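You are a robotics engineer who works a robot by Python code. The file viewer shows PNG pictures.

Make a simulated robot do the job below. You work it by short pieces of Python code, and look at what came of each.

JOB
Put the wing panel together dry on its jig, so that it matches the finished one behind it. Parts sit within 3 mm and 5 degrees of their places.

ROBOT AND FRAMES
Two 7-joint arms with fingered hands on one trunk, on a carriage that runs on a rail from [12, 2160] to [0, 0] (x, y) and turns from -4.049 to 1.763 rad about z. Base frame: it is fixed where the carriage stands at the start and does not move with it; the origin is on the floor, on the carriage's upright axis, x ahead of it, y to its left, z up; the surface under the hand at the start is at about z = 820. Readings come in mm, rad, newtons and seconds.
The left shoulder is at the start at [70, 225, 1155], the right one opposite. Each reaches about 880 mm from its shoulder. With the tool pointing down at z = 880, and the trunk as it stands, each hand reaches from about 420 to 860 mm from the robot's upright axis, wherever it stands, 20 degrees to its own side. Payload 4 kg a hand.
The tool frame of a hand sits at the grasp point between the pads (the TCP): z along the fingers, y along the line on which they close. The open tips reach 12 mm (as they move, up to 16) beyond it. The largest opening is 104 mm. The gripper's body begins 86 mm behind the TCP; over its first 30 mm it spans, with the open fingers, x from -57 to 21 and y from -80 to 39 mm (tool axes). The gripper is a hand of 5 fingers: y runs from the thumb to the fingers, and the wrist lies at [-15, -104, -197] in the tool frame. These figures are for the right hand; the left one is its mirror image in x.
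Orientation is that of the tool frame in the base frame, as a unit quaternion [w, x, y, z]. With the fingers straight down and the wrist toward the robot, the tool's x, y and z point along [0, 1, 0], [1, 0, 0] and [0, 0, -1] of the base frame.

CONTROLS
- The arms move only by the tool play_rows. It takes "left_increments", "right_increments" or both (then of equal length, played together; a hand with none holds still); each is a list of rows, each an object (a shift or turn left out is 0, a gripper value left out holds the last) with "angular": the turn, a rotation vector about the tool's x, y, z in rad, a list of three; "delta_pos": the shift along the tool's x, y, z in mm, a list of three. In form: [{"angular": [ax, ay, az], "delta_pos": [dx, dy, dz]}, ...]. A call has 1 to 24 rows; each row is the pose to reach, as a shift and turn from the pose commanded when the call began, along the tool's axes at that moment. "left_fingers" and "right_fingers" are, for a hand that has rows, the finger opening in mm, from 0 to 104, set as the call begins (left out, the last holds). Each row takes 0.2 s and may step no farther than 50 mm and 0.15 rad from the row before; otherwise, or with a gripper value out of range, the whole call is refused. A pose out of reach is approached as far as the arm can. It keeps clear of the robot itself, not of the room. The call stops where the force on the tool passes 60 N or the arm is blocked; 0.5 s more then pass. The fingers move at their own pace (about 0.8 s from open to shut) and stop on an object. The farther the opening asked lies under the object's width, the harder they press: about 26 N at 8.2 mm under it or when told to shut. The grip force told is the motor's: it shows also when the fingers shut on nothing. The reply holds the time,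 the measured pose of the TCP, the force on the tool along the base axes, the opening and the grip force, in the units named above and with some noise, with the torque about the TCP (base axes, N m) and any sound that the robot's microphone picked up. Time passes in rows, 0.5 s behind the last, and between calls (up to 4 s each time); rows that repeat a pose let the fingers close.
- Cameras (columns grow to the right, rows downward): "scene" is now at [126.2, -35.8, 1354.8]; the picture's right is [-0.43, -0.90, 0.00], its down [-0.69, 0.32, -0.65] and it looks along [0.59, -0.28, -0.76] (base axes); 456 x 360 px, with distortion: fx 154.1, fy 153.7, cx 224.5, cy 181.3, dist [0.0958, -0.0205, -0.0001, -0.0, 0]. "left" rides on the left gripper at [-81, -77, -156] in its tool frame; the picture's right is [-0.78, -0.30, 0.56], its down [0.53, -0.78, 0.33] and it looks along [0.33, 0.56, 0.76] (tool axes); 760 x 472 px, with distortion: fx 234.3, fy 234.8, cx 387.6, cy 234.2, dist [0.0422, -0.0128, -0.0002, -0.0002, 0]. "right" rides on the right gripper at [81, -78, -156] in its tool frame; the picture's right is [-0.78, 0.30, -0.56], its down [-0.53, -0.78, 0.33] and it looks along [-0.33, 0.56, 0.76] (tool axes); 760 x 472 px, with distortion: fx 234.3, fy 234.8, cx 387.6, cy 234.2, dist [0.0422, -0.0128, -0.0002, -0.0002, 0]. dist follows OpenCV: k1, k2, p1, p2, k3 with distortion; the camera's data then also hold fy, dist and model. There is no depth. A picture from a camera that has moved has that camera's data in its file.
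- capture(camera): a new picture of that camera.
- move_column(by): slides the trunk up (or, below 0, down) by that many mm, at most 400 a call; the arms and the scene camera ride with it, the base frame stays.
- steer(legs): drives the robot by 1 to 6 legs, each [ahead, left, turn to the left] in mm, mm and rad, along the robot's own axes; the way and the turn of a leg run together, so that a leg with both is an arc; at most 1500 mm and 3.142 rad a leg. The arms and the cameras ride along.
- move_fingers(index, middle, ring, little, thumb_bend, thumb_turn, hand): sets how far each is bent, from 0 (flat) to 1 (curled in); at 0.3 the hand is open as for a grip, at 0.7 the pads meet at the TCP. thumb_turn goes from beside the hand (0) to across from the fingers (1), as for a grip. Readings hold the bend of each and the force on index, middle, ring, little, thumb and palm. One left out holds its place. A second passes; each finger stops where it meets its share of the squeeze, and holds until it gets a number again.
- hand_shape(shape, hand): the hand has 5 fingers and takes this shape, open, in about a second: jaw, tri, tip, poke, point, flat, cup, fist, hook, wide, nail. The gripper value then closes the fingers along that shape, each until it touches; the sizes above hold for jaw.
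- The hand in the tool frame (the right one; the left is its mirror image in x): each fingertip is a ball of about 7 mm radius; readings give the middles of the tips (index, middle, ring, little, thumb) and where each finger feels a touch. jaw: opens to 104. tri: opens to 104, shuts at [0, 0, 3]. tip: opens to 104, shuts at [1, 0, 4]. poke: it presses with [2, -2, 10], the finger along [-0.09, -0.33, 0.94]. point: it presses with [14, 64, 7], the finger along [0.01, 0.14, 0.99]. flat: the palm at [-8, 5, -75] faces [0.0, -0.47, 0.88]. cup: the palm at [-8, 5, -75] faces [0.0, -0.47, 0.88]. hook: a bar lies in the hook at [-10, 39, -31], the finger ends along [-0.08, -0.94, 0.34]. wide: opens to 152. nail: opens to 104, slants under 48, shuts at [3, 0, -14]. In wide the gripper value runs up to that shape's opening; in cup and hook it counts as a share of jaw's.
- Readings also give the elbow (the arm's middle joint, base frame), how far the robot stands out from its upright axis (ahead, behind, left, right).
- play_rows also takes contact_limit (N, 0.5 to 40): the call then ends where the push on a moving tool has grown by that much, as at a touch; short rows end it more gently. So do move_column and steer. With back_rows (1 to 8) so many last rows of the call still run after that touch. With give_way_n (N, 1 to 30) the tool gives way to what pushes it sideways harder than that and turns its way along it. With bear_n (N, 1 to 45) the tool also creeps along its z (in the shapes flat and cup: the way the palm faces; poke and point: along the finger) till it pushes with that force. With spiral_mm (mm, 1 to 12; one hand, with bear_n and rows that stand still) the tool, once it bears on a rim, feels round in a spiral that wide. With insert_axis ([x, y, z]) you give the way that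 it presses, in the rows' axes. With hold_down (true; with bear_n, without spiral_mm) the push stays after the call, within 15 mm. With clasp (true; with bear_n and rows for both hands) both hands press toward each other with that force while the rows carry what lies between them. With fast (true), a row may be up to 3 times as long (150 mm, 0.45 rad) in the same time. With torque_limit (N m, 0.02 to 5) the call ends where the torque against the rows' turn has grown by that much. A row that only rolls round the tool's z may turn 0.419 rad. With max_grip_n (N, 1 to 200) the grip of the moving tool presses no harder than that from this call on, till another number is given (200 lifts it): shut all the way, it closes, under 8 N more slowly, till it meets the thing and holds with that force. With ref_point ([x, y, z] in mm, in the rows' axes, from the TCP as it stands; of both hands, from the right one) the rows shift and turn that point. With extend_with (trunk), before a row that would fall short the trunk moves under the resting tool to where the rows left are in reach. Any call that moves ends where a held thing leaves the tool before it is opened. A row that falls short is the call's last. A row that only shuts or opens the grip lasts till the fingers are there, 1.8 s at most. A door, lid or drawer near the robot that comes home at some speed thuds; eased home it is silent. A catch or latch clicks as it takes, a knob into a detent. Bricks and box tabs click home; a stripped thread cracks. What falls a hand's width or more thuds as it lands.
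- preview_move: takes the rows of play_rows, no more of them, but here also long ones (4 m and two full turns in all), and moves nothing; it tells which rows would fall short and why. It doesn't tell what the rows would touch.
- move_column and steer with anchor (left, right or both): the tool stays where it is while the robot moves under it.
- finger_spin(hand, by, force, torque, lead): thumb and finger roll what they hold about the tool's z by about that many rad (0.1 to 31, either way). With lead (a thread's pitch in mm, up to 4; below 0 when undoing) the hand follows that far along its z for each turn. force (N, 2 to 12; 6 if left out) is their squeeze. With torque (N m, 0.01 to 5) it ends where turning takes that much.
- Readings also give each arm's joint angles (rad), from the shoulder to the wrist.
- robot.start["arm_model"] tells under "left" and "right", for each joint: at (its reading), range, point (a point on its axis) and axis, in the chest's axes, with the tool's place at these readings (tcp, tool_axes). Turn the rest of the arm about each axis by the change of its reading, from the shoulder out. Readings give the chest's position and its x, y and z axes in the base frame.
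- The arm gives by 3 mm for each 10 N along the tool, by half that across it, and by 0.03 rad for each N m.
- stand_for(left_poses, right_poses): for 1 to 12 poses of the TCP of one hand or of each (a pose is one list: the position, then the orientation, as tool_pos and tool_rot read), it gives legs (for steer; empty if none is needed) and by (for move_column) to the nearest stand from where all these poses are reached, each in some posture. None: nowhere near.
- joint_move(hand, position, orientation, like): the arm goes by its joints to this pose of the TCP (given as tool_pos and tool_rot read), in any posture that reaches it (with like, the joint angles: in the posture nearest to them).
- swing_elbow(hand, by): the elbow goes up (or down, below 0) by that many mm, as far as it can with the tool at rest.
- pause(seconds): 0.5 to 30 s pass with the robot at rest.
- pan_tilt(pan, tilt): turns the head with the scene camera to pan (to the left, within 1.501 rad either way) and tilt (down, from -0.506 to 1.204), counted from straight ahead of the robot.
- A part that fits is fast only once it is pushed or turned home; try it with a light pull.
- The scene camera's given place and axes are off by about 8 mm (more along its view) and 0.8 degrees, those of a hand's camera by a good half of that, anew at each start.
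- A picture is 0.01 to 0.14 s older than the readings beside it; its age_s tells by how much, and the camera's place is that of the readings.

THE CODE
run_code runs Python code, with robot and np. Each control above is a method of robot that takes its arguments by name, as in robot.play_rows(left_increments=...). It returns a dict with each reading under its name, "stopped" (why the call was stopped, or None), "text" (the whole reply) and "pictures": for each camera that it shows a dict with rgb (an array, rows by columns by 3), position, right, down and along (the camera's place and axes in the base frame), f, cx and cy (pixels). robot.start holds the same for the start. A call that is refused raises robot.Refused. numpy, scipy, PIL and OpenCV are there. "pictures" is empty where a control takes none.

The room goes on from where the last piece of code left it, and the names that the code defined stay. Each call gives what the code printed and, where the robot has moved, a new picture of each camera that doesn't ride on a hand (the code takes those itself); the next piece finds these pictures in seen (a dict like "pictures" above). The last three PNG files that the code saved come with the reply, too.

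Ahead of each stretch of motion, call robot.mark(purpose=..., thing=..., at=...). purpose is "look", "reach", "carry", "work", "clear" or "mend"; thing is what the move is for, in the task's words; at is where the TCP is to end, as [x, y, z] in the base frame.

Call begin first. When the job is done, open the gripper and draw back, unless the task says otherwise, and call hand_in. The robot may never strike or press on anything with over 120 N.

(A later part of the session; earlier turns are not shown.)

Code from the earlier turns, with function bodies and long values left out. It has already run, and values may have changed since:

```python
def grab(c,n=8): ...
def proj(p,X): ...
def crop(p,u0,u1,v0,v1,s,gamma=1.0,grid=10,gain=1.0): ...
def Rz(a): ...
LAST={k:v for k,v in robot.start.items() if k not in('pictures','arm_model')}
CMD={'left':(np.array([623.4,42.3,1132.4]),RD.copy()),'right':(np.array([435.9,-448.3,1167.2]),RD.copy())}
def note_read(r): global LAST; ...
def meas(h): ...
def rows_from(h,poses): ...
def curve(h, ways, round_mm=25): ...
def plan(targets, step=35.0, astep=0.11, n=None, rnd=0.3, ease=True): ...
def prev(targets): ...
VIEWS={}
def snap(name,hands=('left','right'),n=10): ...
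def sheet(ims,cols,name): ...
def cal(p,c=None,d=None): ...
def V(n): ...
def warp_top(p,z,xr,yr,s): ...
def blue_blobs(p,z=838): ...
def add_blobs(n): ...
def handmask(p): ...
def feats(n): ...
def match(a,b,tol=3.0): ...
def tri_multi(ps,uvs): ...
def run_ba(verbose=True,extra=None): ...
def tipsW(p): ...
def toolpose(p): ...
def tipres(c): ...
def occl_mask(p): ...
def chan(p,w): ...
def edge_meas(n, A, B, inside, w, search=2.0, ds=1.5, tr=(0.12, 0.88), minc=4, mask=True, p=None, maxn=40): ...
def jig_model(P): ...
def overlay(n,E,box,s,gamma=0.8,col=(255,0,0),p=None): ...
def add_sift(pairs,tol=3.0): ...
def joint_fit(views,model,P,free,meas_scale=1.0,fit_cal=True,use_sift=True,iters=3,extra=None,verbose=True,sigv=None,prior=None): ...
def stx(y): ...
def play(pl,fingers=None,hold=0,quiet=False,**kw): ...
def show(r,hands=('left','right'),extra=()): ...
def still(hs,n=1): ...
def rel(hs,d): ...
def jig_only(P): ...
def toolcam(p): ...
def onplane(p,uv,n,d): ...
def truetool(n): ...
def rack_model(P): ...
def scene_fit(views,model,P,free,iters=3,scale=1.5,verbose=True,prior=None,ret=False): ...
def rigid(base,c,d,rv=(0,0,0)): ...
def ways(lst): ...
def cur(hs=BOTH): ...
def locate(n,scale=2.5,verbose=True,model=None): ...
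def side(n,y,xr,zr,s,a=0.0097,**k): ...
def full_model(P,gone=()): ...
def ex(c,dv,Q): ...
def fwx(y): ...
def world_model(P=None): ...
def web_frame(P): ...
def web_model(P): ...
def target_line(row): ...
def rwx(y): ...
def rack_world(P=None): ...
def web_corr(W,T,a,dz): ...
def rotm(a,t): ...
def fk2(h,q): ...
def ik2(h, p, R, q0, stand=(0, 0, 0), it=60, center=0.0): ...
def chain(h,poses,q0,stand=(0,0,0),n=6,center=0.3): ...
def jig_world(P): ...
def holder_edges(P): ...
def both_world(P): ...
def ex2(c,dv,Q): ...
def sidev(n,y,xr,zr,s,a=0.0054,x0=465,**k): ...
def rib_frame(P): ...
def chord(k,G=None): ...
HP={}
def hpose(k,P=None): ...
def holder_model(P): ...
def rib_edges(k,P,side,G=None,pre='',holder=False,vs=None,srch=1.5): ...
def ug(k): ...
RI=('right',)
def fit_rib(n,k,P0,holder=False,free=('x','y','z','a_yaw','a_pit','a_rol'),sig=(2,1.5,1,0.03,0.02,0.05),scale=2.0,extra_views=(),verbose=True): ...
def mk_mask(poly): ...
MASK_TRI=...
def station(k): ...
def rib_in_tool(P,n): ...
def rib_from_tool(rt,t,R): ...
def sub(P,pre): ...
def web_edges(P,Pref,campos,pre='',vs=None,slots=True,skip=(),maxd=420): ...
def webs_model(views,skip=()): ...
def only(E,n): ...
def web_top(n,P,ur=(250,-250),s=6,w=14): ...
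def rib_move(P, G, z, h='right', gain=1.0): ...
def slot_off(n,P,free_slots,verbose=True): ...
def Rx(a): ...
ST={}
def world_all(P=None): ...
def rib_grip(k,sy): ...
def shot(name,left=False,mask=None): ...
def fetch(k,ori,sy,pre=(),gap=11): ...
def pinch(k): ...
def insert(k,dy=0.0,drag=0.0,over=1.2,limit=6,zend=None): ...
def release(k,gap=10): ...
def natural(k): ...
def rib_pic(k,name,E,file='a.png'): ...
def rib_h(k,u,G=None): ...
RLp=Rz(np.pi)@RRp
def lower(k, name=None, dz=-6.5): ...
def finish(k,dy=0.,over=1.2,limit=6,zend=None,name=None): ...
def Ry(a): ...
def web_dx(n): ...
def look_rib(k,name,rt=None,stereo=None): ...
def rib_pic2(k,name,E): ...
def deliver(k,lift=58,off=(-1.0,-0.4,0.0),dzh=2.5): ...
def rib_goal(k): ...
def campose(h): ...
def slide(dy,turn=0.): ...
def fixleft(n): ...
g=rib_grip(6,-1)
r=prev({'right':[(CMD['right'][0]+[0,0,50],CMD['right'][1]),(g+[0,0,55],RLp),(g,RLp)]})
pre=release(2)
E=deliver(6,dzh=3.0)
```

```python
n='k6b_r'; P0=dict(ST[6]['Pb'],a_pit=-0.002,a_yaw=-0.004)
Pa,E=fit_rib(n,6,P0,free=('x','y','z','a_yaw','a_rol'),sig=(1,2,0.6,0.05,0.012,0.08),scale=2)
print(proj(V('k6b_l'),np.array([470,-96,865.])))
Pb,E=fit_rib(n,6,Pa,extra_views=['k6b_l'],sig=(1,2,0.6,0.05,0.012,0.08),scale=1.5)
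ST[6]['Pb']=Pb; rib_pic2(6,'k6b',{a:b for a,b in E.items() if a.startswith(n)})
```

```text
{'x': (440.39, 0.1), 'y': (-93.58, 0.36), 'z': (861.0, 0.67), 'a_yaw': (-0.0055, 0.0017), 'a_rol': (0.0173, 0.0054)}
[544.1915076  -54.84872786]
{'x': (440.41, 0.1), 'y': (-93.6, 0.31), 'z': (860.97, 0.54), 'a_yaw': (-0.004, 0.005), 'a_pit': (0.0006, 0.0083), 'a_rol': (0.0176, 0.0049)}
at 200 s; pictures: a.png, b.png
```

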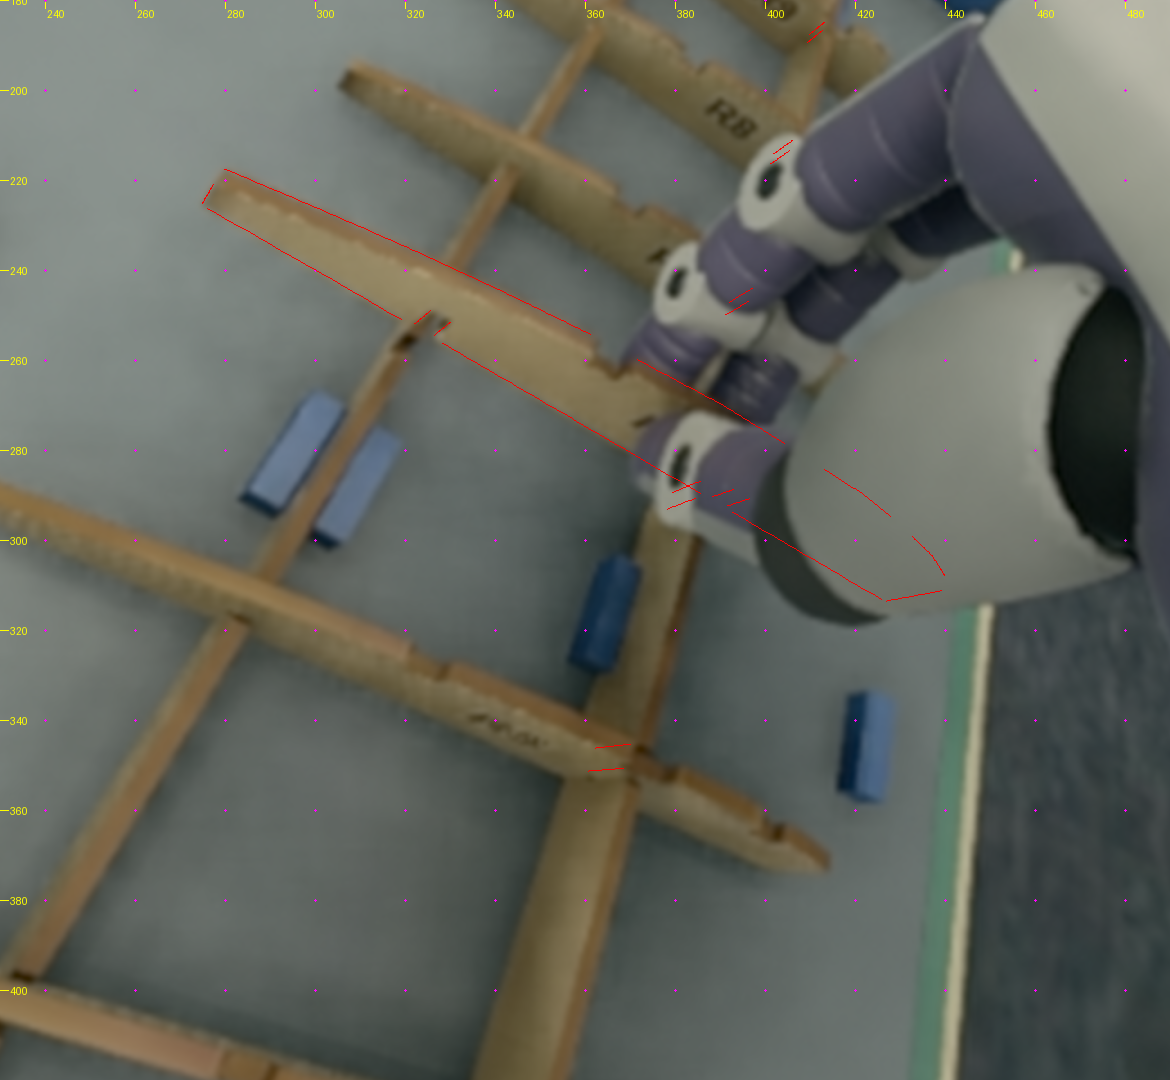

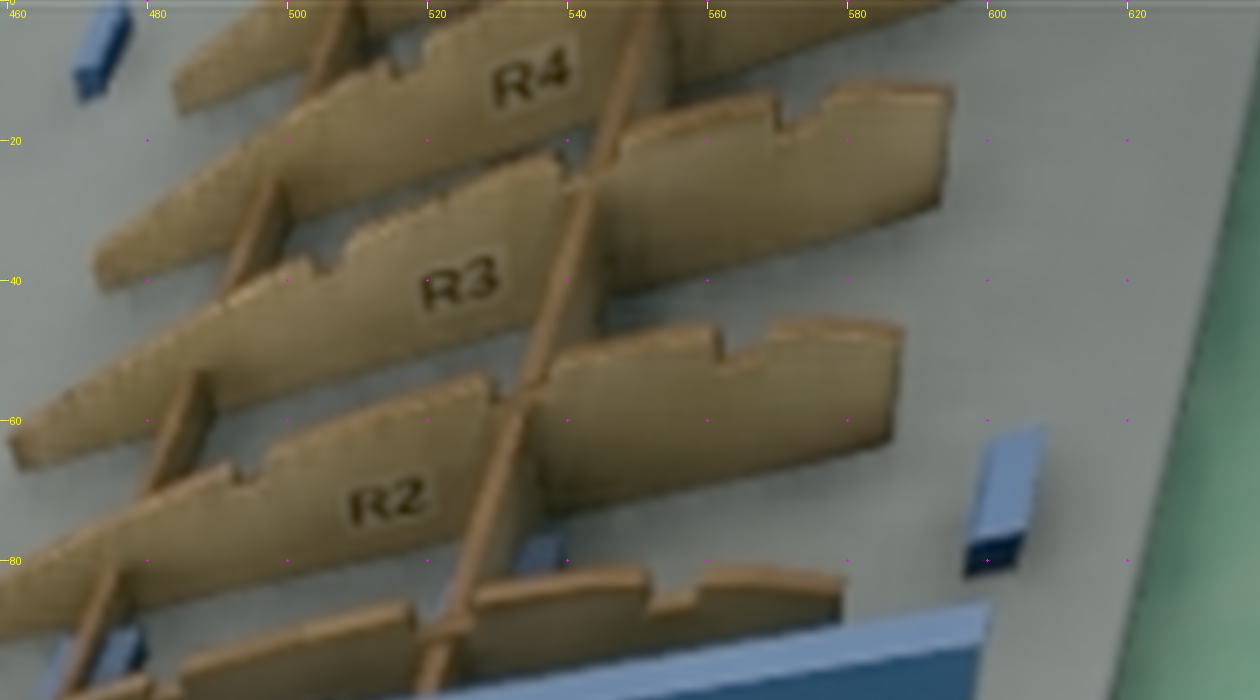

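```python
def look_rib(k,name,rt=None,stereo=False,fix=True):
    n=shot(name,stereo); P0=rib_from_tool(ST[k]['rt'] if rt is None else rt,*truetool(n))
    print('pred',{a:round(float(b),3) for a,b in P0.items()})
    P,E=fit_rib(n,k,P0,free=('x','y','a_yaw','a_rol') if fix else ('x','y','z','a_yaw','a_pit','a_rol'),sig=(1,2,0.6,0.05,0.012,0.08),scale=3)
    ST[k].update(Pb=P,nb=n); G,zt=rib_goal(k)
    print('rib ',{a:round(float(b),3) for a,b in P.items()}); print('goal',{a:round(float(b),3) for a,b in G.items()},'web top',round(zt,1))
    return E
P0=dict(Pa,z=858.7,y=-94.8)
Pa,E=fit_rib(n,6,P0,free=('x','y','a_yaw','a_rol'),sig=(1,2,0.6,0.05,0.012,0.08),scale=2)
ST[6]['Pb']=Pa
E=lower(6); rib_pic(6,'k6m',E)
```

```text
{'x': (440.43, 0.16), 'y': (-94.78, 0.13), 'a_yaw': (-0.006, 0.0017), 'a_rol': (0.0094, 0.0048)}
t 201.0 stopped: None
  right [458.8, -97.9, 870.4] cmd [458.6 -98.4 869.2] rot [ 0.004 -0.005  0.   ] F [-0.7, -0.4, -1.1] T [-0.03, -0.02, 0.03] gap 0.0 grip 7.7 ff [3.7, 3.6, 0.0, 0.1, 7.4, 0.1]
  * right_touch [[9.1, 1.4, 3.1], [-8.3, 1.0, 4.3], None, None, [-0.1, -2.4, 3.1]]
k6m right cam in tool [  83.3  -77.9 -153.5] cam-cmd [  82.8  -77.6 -155.5] [ 0.6697 -0.671  -2.5111]
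k6m_r dv [ 1.   0.2 -0.2] [ 1.8 -2.6  3.2] tool [458.88 -98.45 869.42] -cmd [ 0.33 -0.06  0.23] [ 0.0008  0.0015 -0.0015] edges 32 med 0.15
pred {'x': 439.753, 'y': -97.542, 'z': 847.867, 'a_yaw': -0.015, 'a_pit': 0.001, 'a_rol': 0.001}
{'x': (439.82, 0.15), 'y': (-97.57, 0.12), 'a_yaw': (-0.0159, 0.0016), 'a_rol': (0.0017, 0.0047)}
rib  {'x': 439.821, 'y': -97.572, 'z': 847.867, 'a_yaw': -0.016, 'a_pit': 0.001, 'a_rol': 0.002}
goal {'x': 439.056, 'y': -96.381, 'z': 834.689, 'a_yaw': -0.01, 'a_pit': 0.0, 'a_rol': 0.0} web top 855.0
at 201 s; pictures: scene, a.png
```

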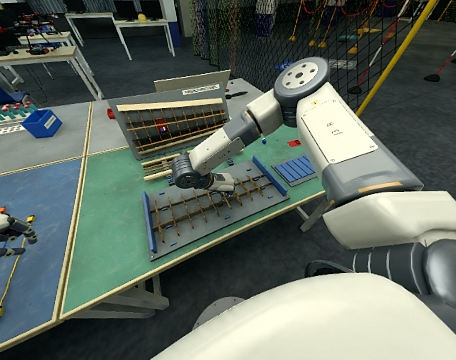

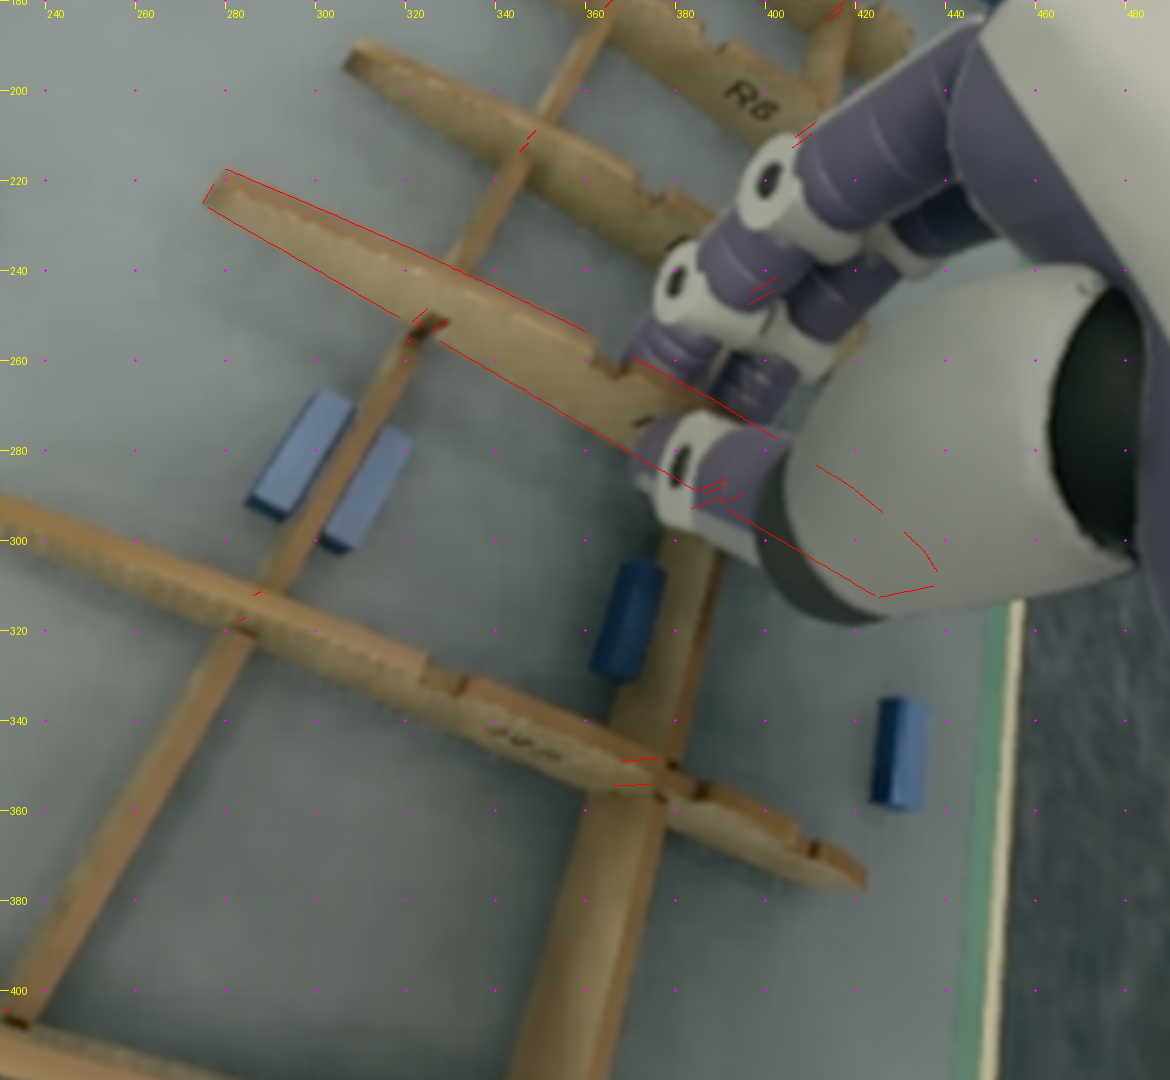

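```python
ST[6]['Pb']['x']-=0.3
E=finish(6,dy=0.1); rib_pic(6,'k6c',E)
```

```text
shift [-0.4  1.4 -0.5]
t 202.5 stopped: None
  right [458.1, -97.7, 854.9] cmd [458.1 -97.  854.8] rot [-0.001 -0.007  0.001] F [0.8, -0.4, 2.1] T [-0.01, 0.01, -0.04] gap 0.0 grip 8.2 ff [3.3, 4.1, 0.1, 0.0, 7.1, 0.0]
  * right_touch [[8.1, 1.1, 3.9], [-7.9, 0.6, 3.6], None, None, [-0.2, -2.0, 2.9]]
k6c right cam in tool [  82.3  -77.8 -156. ] cam-cmd [  81.1  -77.3 -156.6] [ 0.666  -0.6763 -2.5075]
k6c_r dv [-0.2  0.2  0.4] [ 2.8 -2.1  2. ] tool [458.19 -97.91 855.  ] -cmd [ 0.08 -0.88  0.2 ] [-0.0015 -0.0011  0.0019] edges 32 med 0.15
pred {'x': 438.862, 'y': -97.215, 'z': 833.413, 'a_yaw': -0.007, 'a_pit': 0.003, 'a_rol': 0.002}
{'x': (438.76, 0.1), 'y': (-97.33, 0.13), 'a_yaw': (0.0009, 0.0017), 'a_rol': (-0.0118, 0.0048)}
rib  {'x': 438.758, 'y': -97.334, 'z': 833.413, 'a_yaw': 0.001, 'a_pit': 0.003, 'a_rol': -0.012}
goal {'x': 439.056, 'y': -96.381, 'z': 834.689, 'a_yaw': -0.01, 'a_pit': 0.0, 'a_rol': 0.0} web top 855.0
at 202 s; pictures: scene, a.png
```

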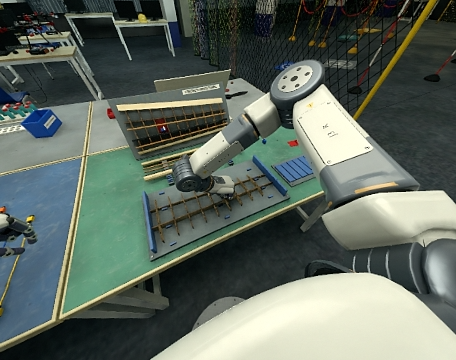

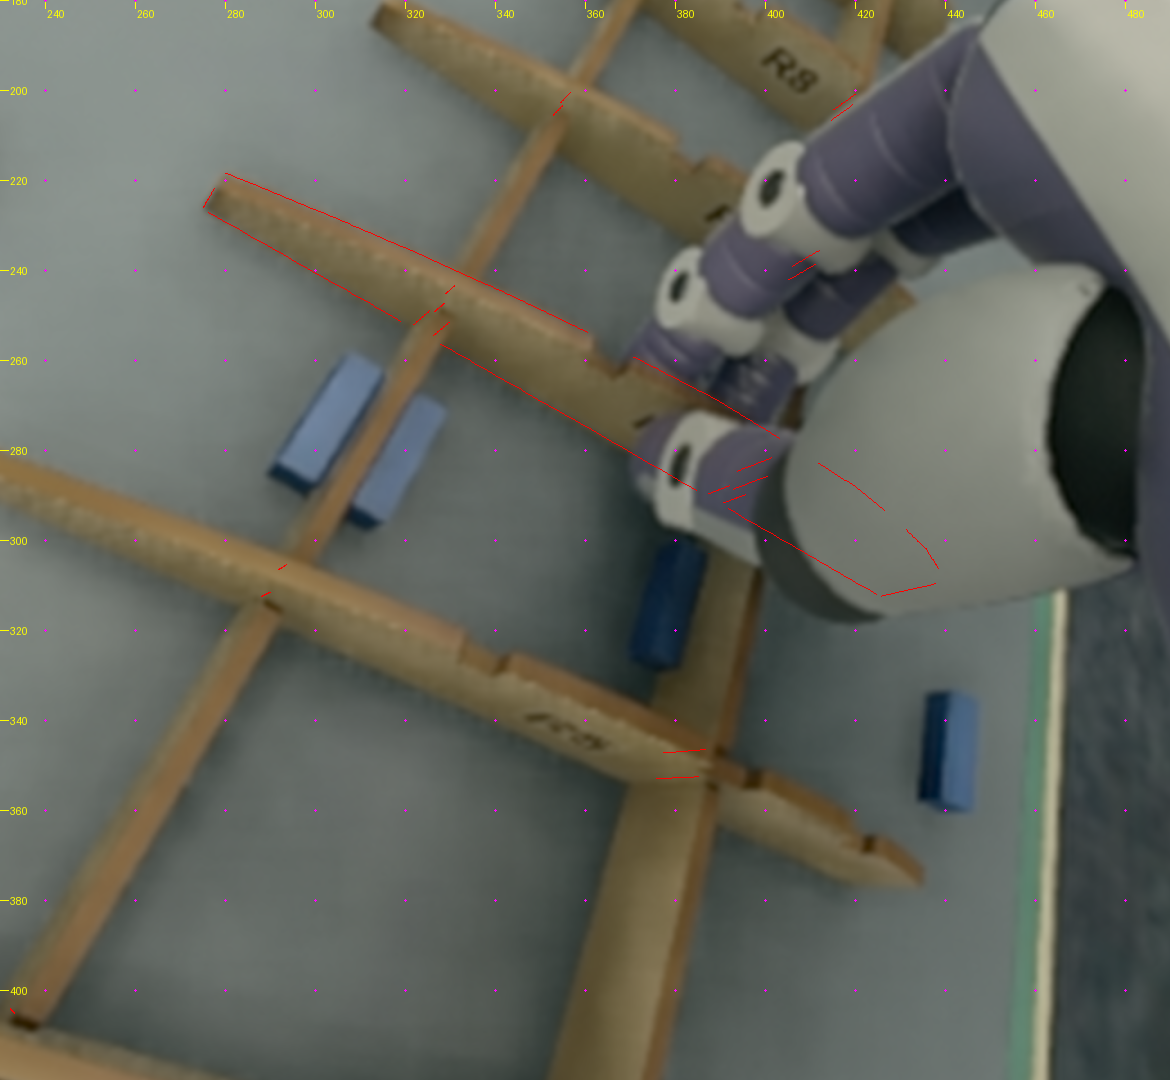

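```python
p,R=CMD['right']; robot.mark(purpose='clear',thing='rib 6',at=[float(p[0]),float(p[1]),912.])
r=play({'right':[(p+[0,0,z],R) for z in(1.0,2.5,8,20,40,54,57)]},fingers={'right':10},quiet=True)
def ug(k): return 17.0 if k==10 else max(19.5,0.138*chord(k))
HP['x10']=438.2; HP['y10']=-598.6
g=np.array([HP['x10']+17+1.0,HP['y10']+0.9,850.3]); robot.mark(purpose='reach',thing='rib 10',at=list(map(float,g)))
r=note_read(robot.hand_shape(shape='tip',hand='right')); show(r,RI)
wp=[(np.array([g[0],g[1],905.]),RLp),(g+[0,0,12],RLp)]
pl=plan({'right':wp},step=42,rnd=0.45)['right']
r=play({'right':pl},fingers={'right':11}); print(r['right_fingertips'])
snap('k10h',RI); VIEWS['k10h_r']['free']=MASK_TRI; locate('k10h_r',model=world_all)
P10,E=fit_rib('k10h_r',10,hpose(10),True,free=('x','y','a_yaw'),sig=(1,1,0.3,0.01,0.003,0.05),scale=2.5)
overlay('k10h_r',E,(200,500,150,400),4.5,gamma=0.7).save('a.png')
```

```text
t 205.2 stopped: None
  right [458.5, -96.4, 913.1] cmd [458.1 -97.  911.8] rot [-0.001 -0.003  0.002] F [-0.1, 0.0, -0.4] T [-0.02, 0.0, 0.0] gap 89.6 grip 0.0 ff [0.0, 0.0, 0.0, 0.0, 0.0, 0.0]
t 209.2 stopped: None
  right [457.1, -597.5, 861.9] cmd [ 456.2 -597.7  862.3] rot [ 0.002 -0.002 -0.001] F [0.4, 0.2, -0.6] T [-0.01, -0.01, -0.02] gap 11.6 grip 0.1 ff [0.0, 0.0, 0.0, 0.0, 0.0, 0.0]
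[[0.3, 11.4, 3.7], [-9.1, -3.5, -47.0], [-24.7, -6.7, -56.6], [-36.0, -8.0, -61.5], [0.1, -13.4, 3.3]]
k10h right cam in tool [  81.7  -77.5 -156.5] cam-cmd [  82.4  -77.4 -156.5] [ 0.6717 -0.671  -2.5071]
k10h_r dv [-0.6  0.4  1.1] [ 1.9 -6.6  1.2] tool [ 456.05 -598.61  862.2 ] -cmd [-0.15 -0.91 -0.1 ] [-0.0022  0.0061 -0.0018] edges 24 med 0.06
{'x': (438.26, 0.16), 'y': (-598.89, 0.18), 'a_yaw': (-0.0018, 0.003)}
at 209 s; pictures: scene, a.png
```

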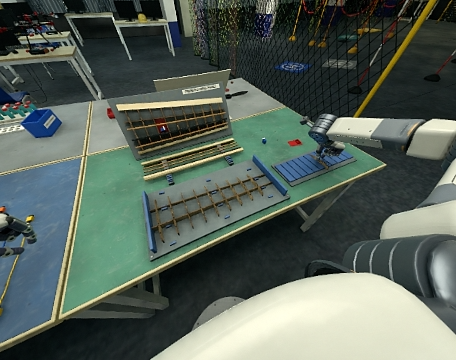

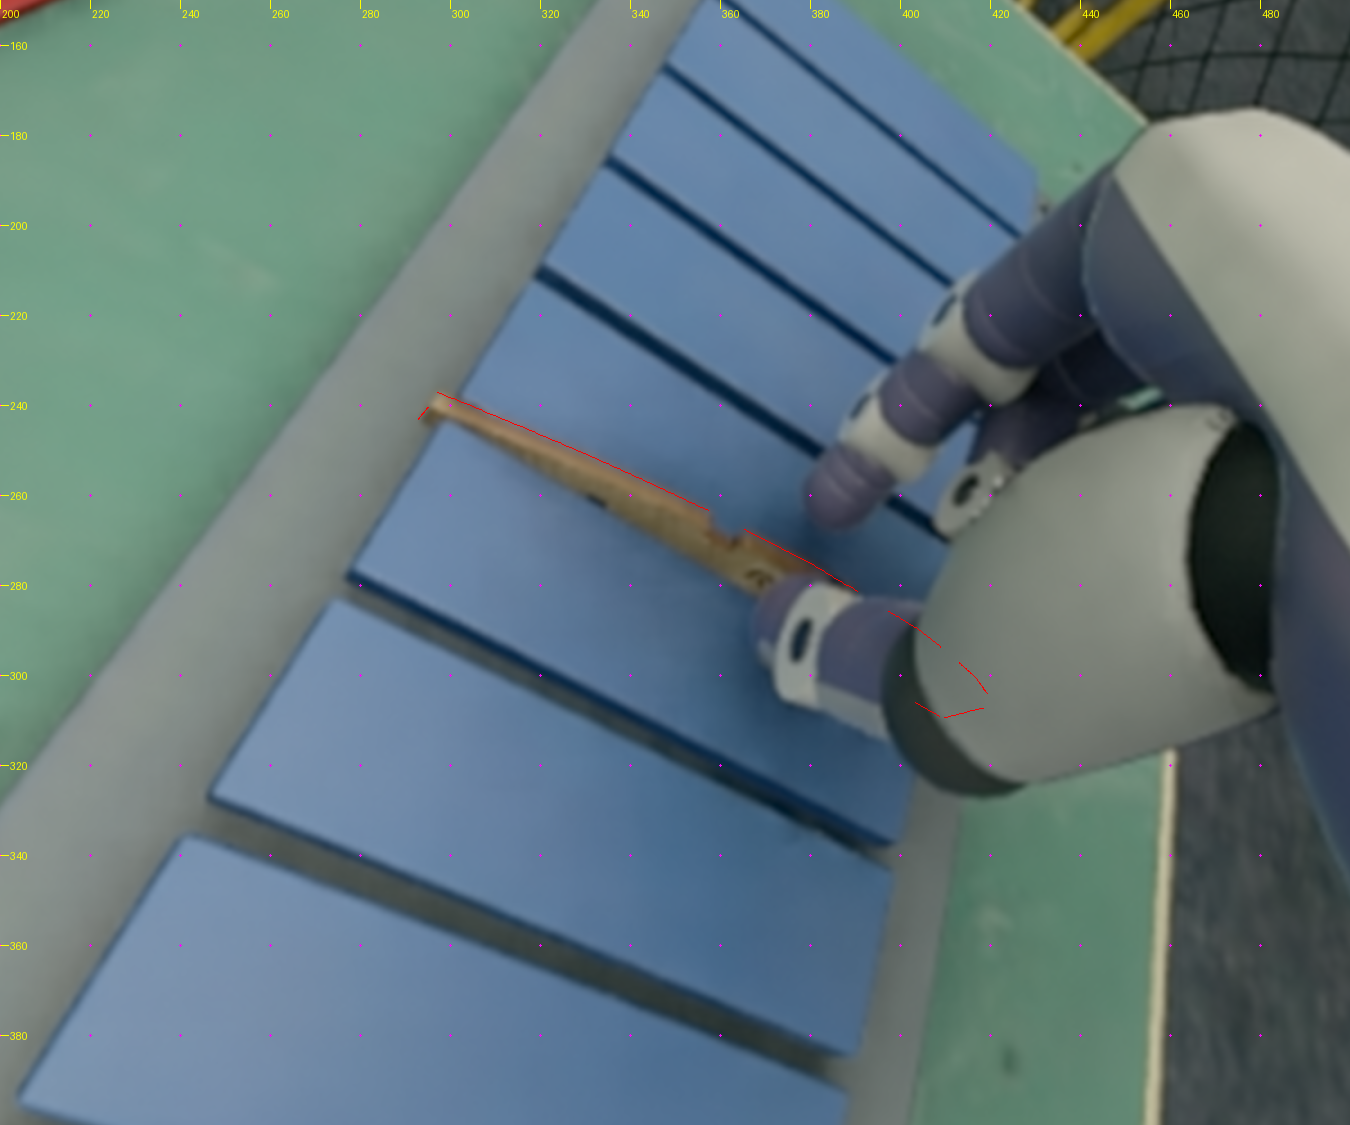

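```python
g=g+[-0.5,-0.7,0]
r=play({'right':[(g+[0,0,z],RLp) for z in(7,3,0)]}); assert not r['stopped']
k=10; f,r_,zt=station(k); robot.mark(purpose='carry',thing='rib 10',at=[float(f[0]+17),float(f[1]),856.])
r=play(still(RI,2),fingers={'right':0},max_grip_n=7.8); print(r['right_fingertips'])
n=shot('k10a')
P1,E=fit_rib(n,k,dict(hpose(k),y=-598.9),True,sig=(1,0.4,0.3,0.01,0.003,0.08),scale=2.5)
ST[k]=dict(P=P1,n=n,rt=rib_in_tool(P1,n)); print('in tool',ST[k]['rt'][0].round(1))
overlay(n,E,(200,500,150,400),4.5,gamma=0.7).save('a.png')
```

```text
t 210.1 stopped: None
  right [455.5, -599.1, 849.5] cmd [ 455.7 -598.4  850.3] rot [-0.    -0.    -0.003] F [-0.6, 0.4, -0.3] T [0.06, -0.02, -0.03] gap 11.6 grip 0.0 ff [0.0, 0.0, 0.0, 0.0, 0.1, 0.0]
t 211.9 stopped: None
  right [455.4, -599.0, 849.7] cmd [ 455.7 -598.4  850.3] rot [-0.    -0.    -0.003] F [-0.1, 0.2, 0.5] T [0.02, 0.0, 0.01] gap 0.8 grip 7.6 ff [6.4, 0.0, 0.0, 0.0, 6.3, 0.1]
  * left_mean force [0.06, -0.08, 0.21]
  * right_mean force [-0.01, -0.04, 0.38]
  * right_touch [[1.8, 1.4, 3.9], None, None, None, [0.3, -0.9, 2.5]]
[[1.8, 5.8, 3.8], [-9.4, -2.9, -54.6], [-25.3, -6.6, -63.0], [-35.9, -7.1, -68.3], [-0.2, -6.2, 2.2]]
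k10a right cam in tool [  80.5  -77.  -156. ] cam-cmd [  80.5  -76.2 -155.4] [ 0.6747 -0.6719 -2.5081]
k10a_r dv [-1.   0.1  0.4] [ 1.1 -5.9  2.7] tool [ 454.13 -600.36  849.79] -cmd [-1.57 -1.96 -0.51] [-0.0032  0.0075 -0.0021] edges 24 med 0.06
{'x': (438.36, 0.12), 'y': (-599.0, 0.48), 'z': (829.15, 0.31), 'a_yaw': (-0.0135, 0.0052), 'a_pit': (0.0002, 0.003), 'a_rol': (-0.0781, 0.0215)}
in tool [-15.6  -3.   20.6]
at 212 s; pictures: scene, a.png
```

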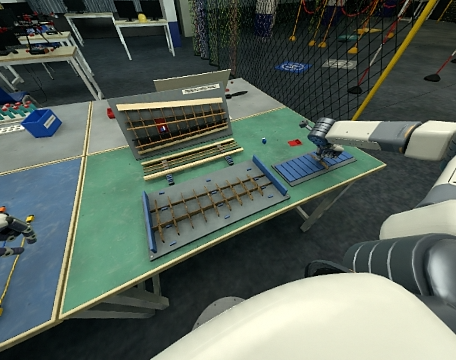

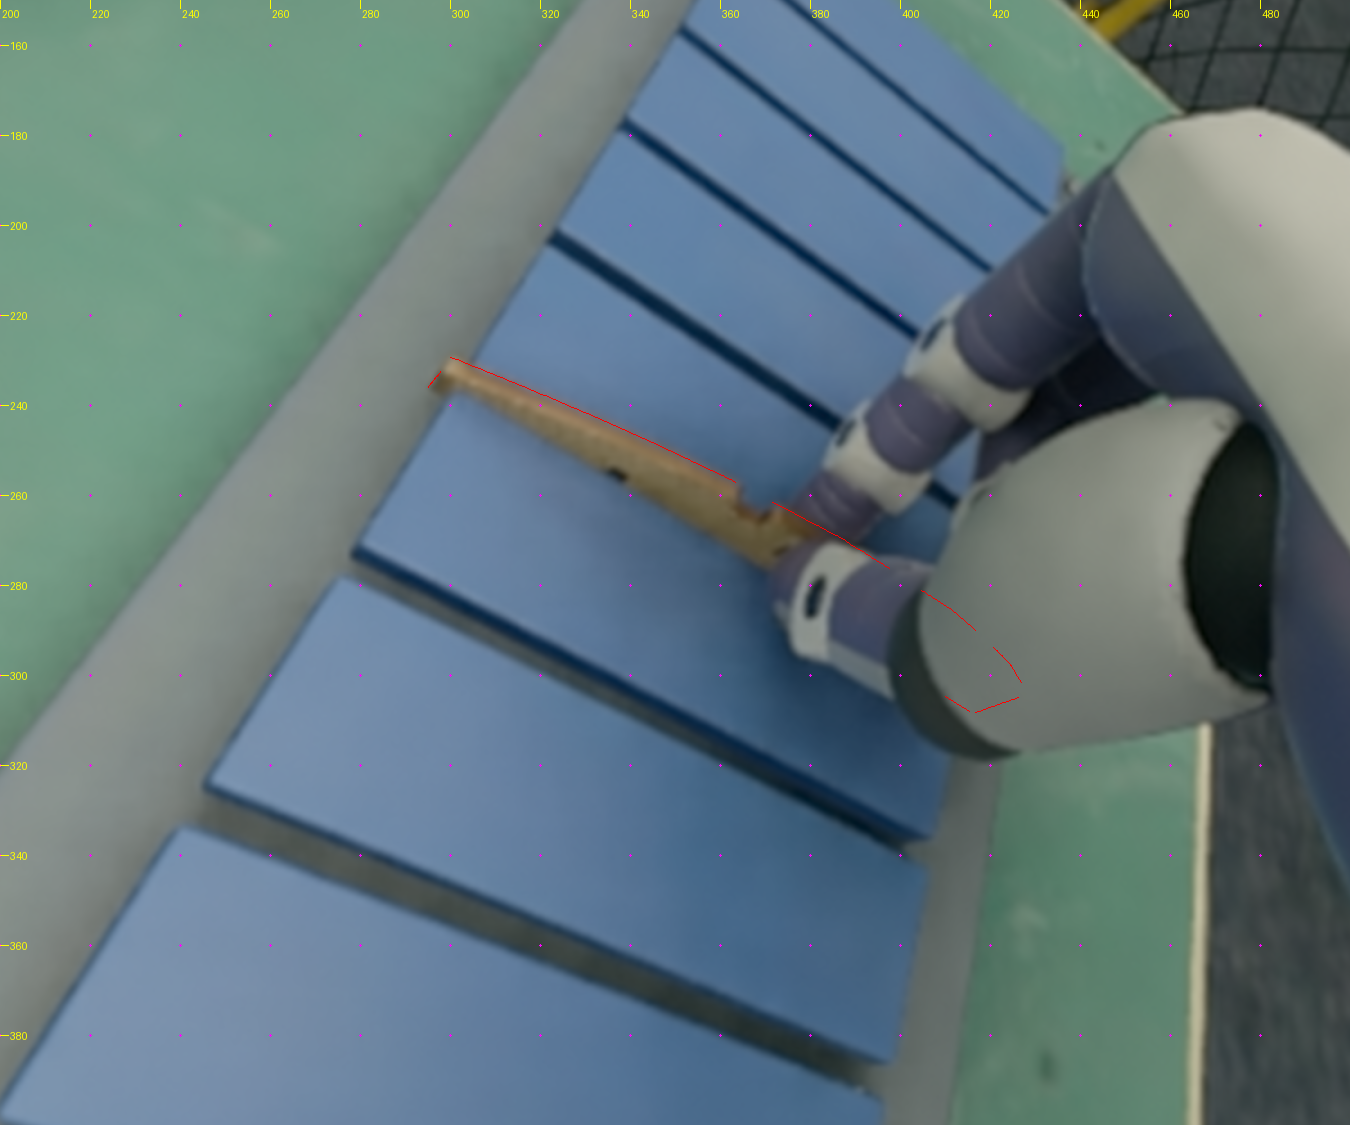

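```python
G,zt=rib_goal(10); p0,R0_=CMD['right']; Rh=Rz(-0.1)@RLp
hov=np.array([G['x']+16.0,G['y']-0.5,879.])
wp=[(p0+[0,0,58],R0_),(np.array([hov[0],hov[1],911.]),Rh),(hov+[0,0,7],Rh)]
pl=plan({'right':wp},step=40,rnd=0.35)['right']+[(hov+[0,0,z],Rh) for z in(4,2,0)]
print(np.array([p for p,R in pl]).round(0)[:,1:].tolist())
r=prev({'right':pl[::2]}); assert 'short' not in r['text']
r=play({'right':pl}); assert not r['stopped']; print(r['right_fingertips'],r['right_joint angles'])
n=shot('k10b'); ST[10]['rt']=natural(10); P0=rib_from_tool(ST[10]['rt'],*truetool(n)); print(P0)
overlay(n,rib_edges(10,P0,1),(230,490,180,420),4.5,gamma=0.7).save('a.png')
```

```text
[[-598.0, 856.0], [-598.0, 875.0], [-595.0, 902.0], [-567.0, 909.0], [-533.0, 909.0], [-498.0, 909.0], [-464.0, 910.0], [-430.0, 910.0], [-395.0, 910.0], [-361.0, 910.0], [-327.0, 911.0], [-299.0, 909.0], [-297.0, 892.0], [-297.0, 886.0], [-297.0, 883.0], [-297.0, 881.0], [-297.0, 879.0]]
every row is in reach
right fingertips at the last pose, as now bent (base frame): [[456.0, -303.0, 876.0], [446.0, -289.0, 934.0], [431.0, -282.0, 941.0], [420.0, -281.0, 946.0], [455.0, -290.0, 877.0]]
t 215.8 stopped: None
  right [454.3, -297.6, 879.4] cmd [ 454.1 -296.9  879. ] rot [-0.004 -0.006  0.003] F [-0.2, 0.3, 0.3] T [0.01, -0.01, 0.01] gap 1.4 grip 7.8 ff [6.5, 0.0, 0.0, 0.0, 6.5, 0.0]
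  * right_touch [[1.9, 1.8, 3.1], None, None, None, [1.3, -0.8, 3.1]]
[[1.8, 5.8, 3.8], [-8.9, -2.2, -58.7], [-24.5, -3.7, -65.7], [-37.0, -6.2, -71.1], [-0.2, -6.2, 2.2]] [1.759, 0.974, -2.091, 1.997, -1.943, 1.855, -0.443]
k10b right cam in tool [  82.6  -78.7 -154. ] cam-cmd [  81.7  -78.7 -154.6] [ 0.6666 -0.6783 -2.5073]
k10b_r dv [1.5 0.1 0. ] [ 1.8 -3.9  0.4] tool [ 453.32 -297.21  878.74] -cmd [-0.74 -0.33 -0.26] [-0.0053 -0.0005  0.0006] edges 23 med 0.19
{'x': np.float64(437.6822429790286), 'y': np.float64(-295.3739226983048), 'z': np.float64(857.9504652142818), 'a_yaw': np.float64(-0.10476803523771076), 'a_pit': np.float64(0.0010546471652123194), 'a_rol': np.float64(0.005476105963550037)}
at 216 s; pictures: scene, a.png
```

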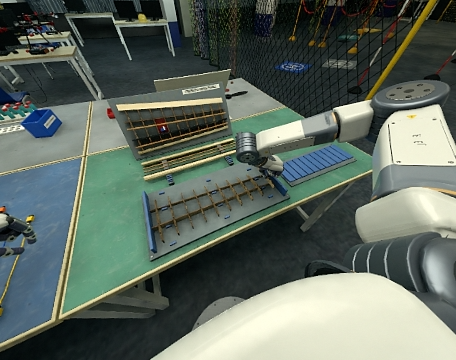

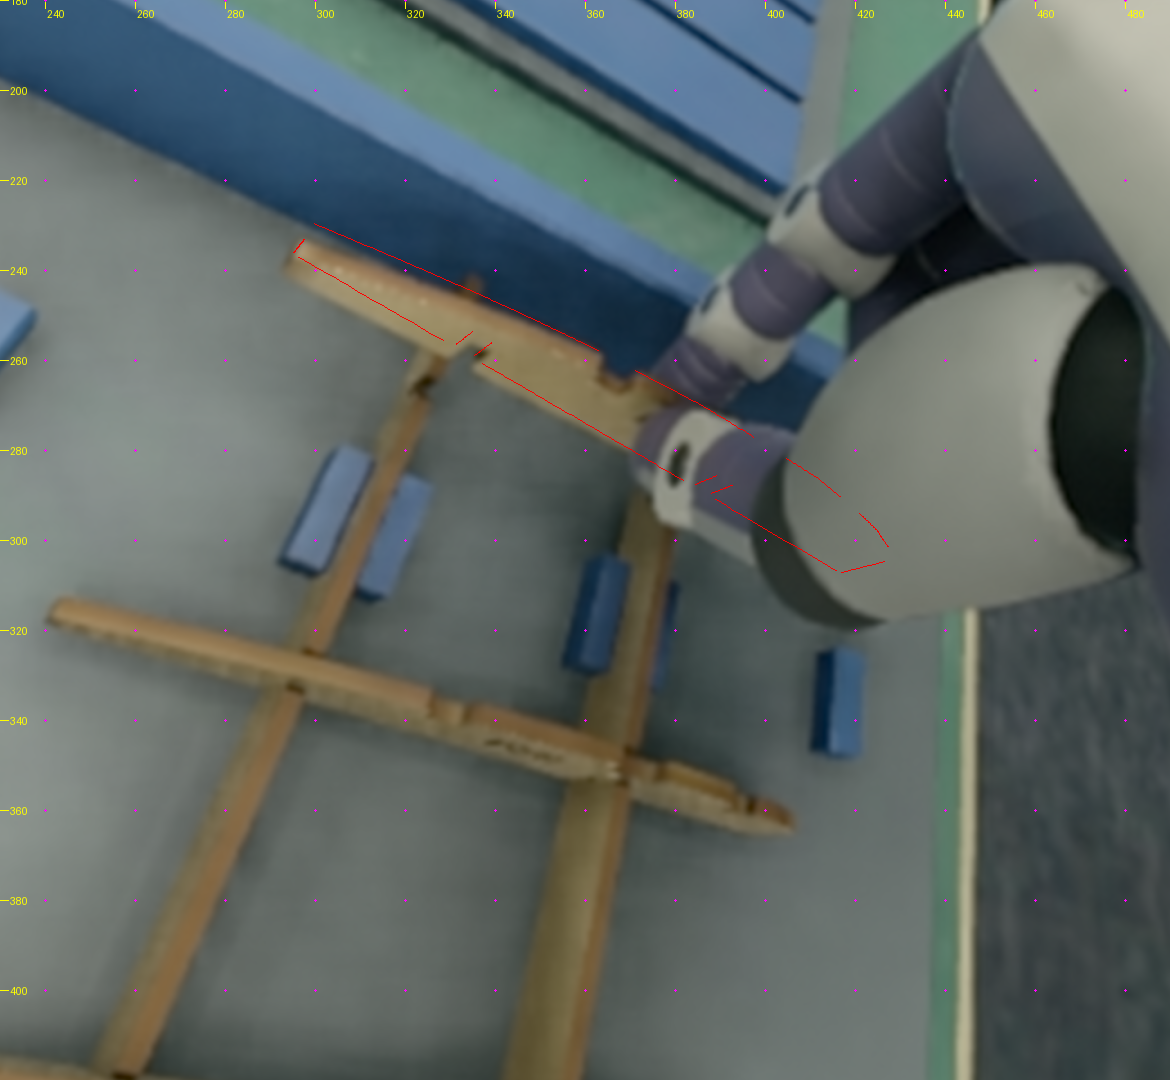

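```python
P0b=dict(P0,a_yaw=-0.055,y=-296.0)
Pa,E=fit_rib(n,10,P0b,free=('x','y','a_yaw','a_rol'),sig=(1,2,0.6,0.05,0.012,0.08),scale=3)
Pb,E2=fit_rib(n,10,Pa,sig=(1,2,0.6,0.05,0.03,0.08),scale=1.5)
print(rib_goal(10)); web_dx(n)
rib_pic(10,'k10b',E)
```

```text
{'x': (437.6, 0.14), 'y': (-295.66, 0.16), 'a_yaw': (-0.0532, 0.0028), 'a_rol': (-0.0765, 0.0068)}
{'x': (439.41, 0.44), 'y': (-295.82, 0.37), 'z': (858.09, 0.64), 'a_yaw': (-0.0067, 0.0124), 'a_pit': (0.0846, 0.0222), 'a_rol': (-0.0581, 0.0072)}
({'x': np.float64(438.0646269183232), 'y': np.float64(-296.3778957303664), 'z': np.float64(834.6885197638771), 'a_yaw': np.float64(-0.012416768355961243), 'a_pit': 0.0, 'a_rol': 0.0}, np.float64(849.9860197638772))
web dx -0.21 0.64
at 216 s; pictures: a.png
```

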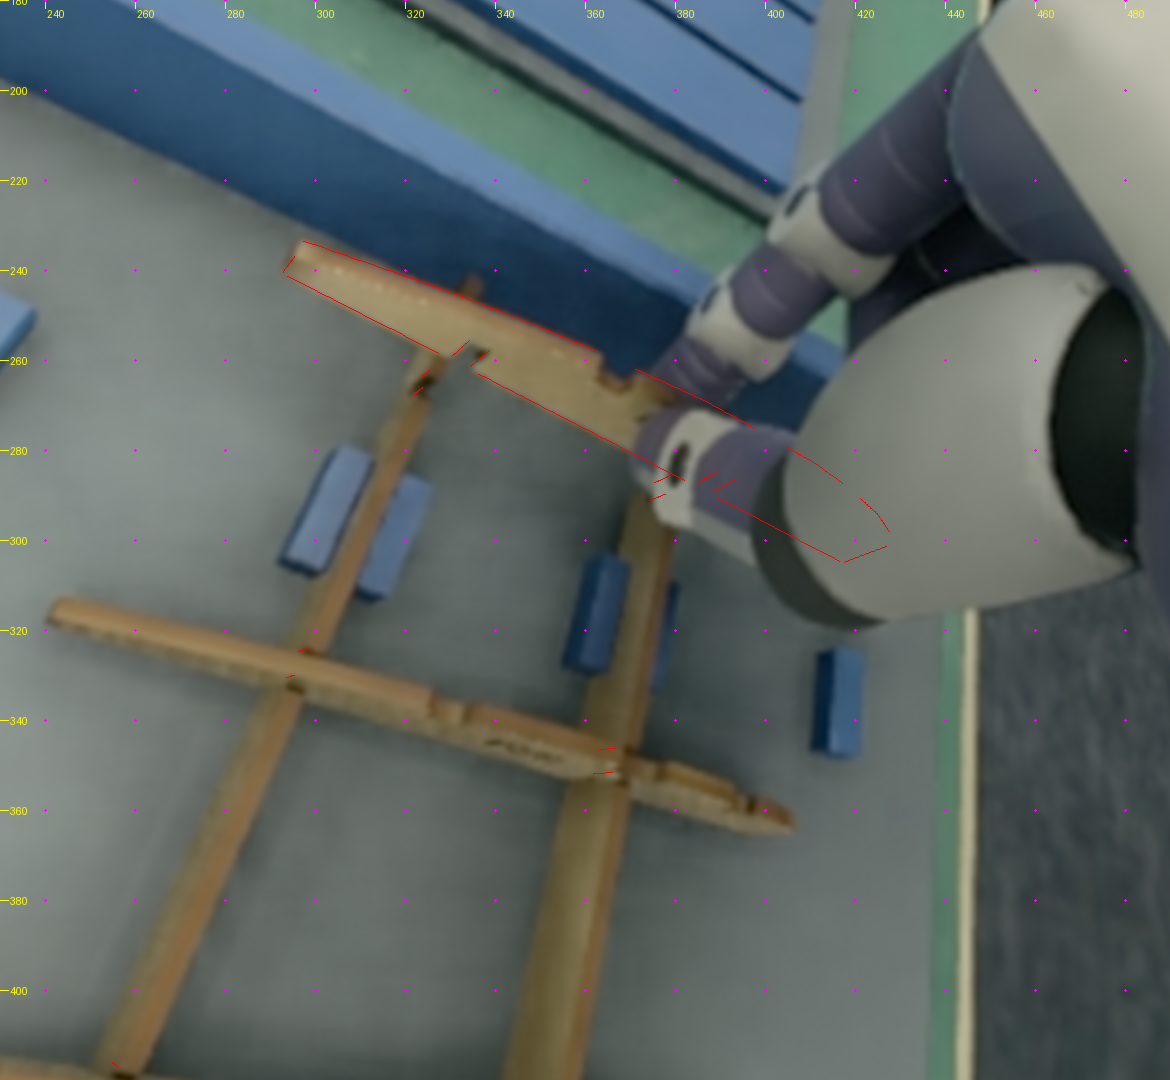

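```python
def pinched(Q,pin,uw):
    P=dict(x=0,y=0,z=0,a_yaw=Q['a_yaw'],a_pit=Q['a_pit'],a_rol=Q['a_rol']); O,eu,en,ew=rib_frame(P)
    O=pin+[Q['dx'],Q['dy'],Q['dz']]-eu*uw[0]-ew*uw[1]; P.update(x=O[0],y=O[1],z=O[2]); return P
t,R=truetool('k10a_r'); pin_t=np.array([1.2,0.2,3.2]); O,eu,en,ew=rib_frame(ST[10]['P']); d=t+R@pin_t-O; uw=(d@eu,d@ew); print(uw,d@en)
t,R=truetool(n); pin=t+R@pin_t
for pit in(-0.04,0,0.04,0.08):
    Q=dict(a_yaw=-0.053+0.55*pit,a_pit=pit,a_rol=-0.07,dx=0,dy=0,dz=0)
    model=lambda Q:rib_edges(10,pinched(Q,pin,uw),1,None,n,False,{n})
    scene_fit([n],model,Q,['a_yaw','a_rol','dx','dy'],iters=3,scale=2,verbose=2 if pit in(0,0.08) else 1)
    print({a:round(float(b),3) for a,b in pinched(Q,pin,uw).items()})
sheet([crop(VIEWS['k10a_r'],285,395,222,292,6,gamma=0.8),crop(VIEWS[n],285,395,222,292,6,gamma=0.8)],1,'a.png')
sc=grab('scene',20); uv=proj(sc,np.array([460,-296,868.])); print(uv)
im=crop(sc,uv[0]-30,uv[0]+30,uv[1]-25,uv[1]+25,16,gamma=0.8); im.save('b.png')
```

```text
(np.float64(16.970555913757916), np.float64(17.52029065708651)) -0.23356039127325384
{'a_yaw': (-0.0758, 0.0035), 'a_rol': (-0.0792, 0.0075), 'dx': (0.2, 0.18), 'dy': (-0.04, 0.14)}
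{'x': 437.169, 'y': -295.135, 'z': 858.797, 'a_yaw': -0.076, 'a_pit': -0.04, 'a_rol': -0.079}
{'a_yaw': (-0.0537, 0.0028), 'a_rol': (-0.0761, 0.0068), 'dx': (0.03, 0.15), 'dy': (-0.01, 0.12)}
   k10b_rbot1 k10b_r:0.08
   k10b_rbot2 k10b_r:0.07
   k10b_rbot3 k10b_r:-0.17
   k10b_rtail k10b_r:-0.79
   k10b_rsl11 k10b_r:-0.07
   k10b_rsl1-1 k10b_r:0.19
   k10b_rtop9 k10b_r:0.04
   k10b_rtop10 k10b_r:0.03
   k10b_rtop11 k10b_r:-0.04
   k10b_rtop12 k10b_r:-0.25
{'x': 437.631, 'y': -295.58, 'z': 858.103, 'a_yaw': -0.054, 'a_pit': 0.0, 'a_rol': -0.076}
{'a_yaw': (-0.0319, 0.0024), 'a_rol': (-0.072, 0.0063), 'dx': (-0.03, 0.13), 'dy': (0.03, 0.11)}
{'x': 438.227, 'y': -295.999, 'z': 857.434, 'a_yaw': -0.032, 'a_pit': 0.04, 'a_rol': -0.072}
{'a_yaw': (-0.0101, 0.0022), 'a_rol': (-0.0665, 0.0061), 'dx': (-0.01, 0.13), 'dy': (0.07, 0.11)}
   k10b_rbot1 k10b_r:-0.02
   k10b_rbot2 k10b_r:0.09
   k10b_rbot3 k10b_r:-0.08
   k10b_rtail k10b_r:-0.38
   k10b_rsl11 k10b_r:-0.03
   k10b_rsl1-1 k10b_r:0.11
   k10b_rtop9 k10b_r:-0.00
   k10b_rtop10 k10b_r:0.04
   k10b_rtop11 k10b_r:-0.01
   k10b_rtop12 k10b_r:-0.12
{'x': 438.954, 'y': -296.415, 'z': 856.794, 'a_yaw': -0.01, 'a_pit': 0.08, 'a_rol': -0.067}
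[263.51972105 175.95643426]
at 216 s; pictures: a.png, b.png
```

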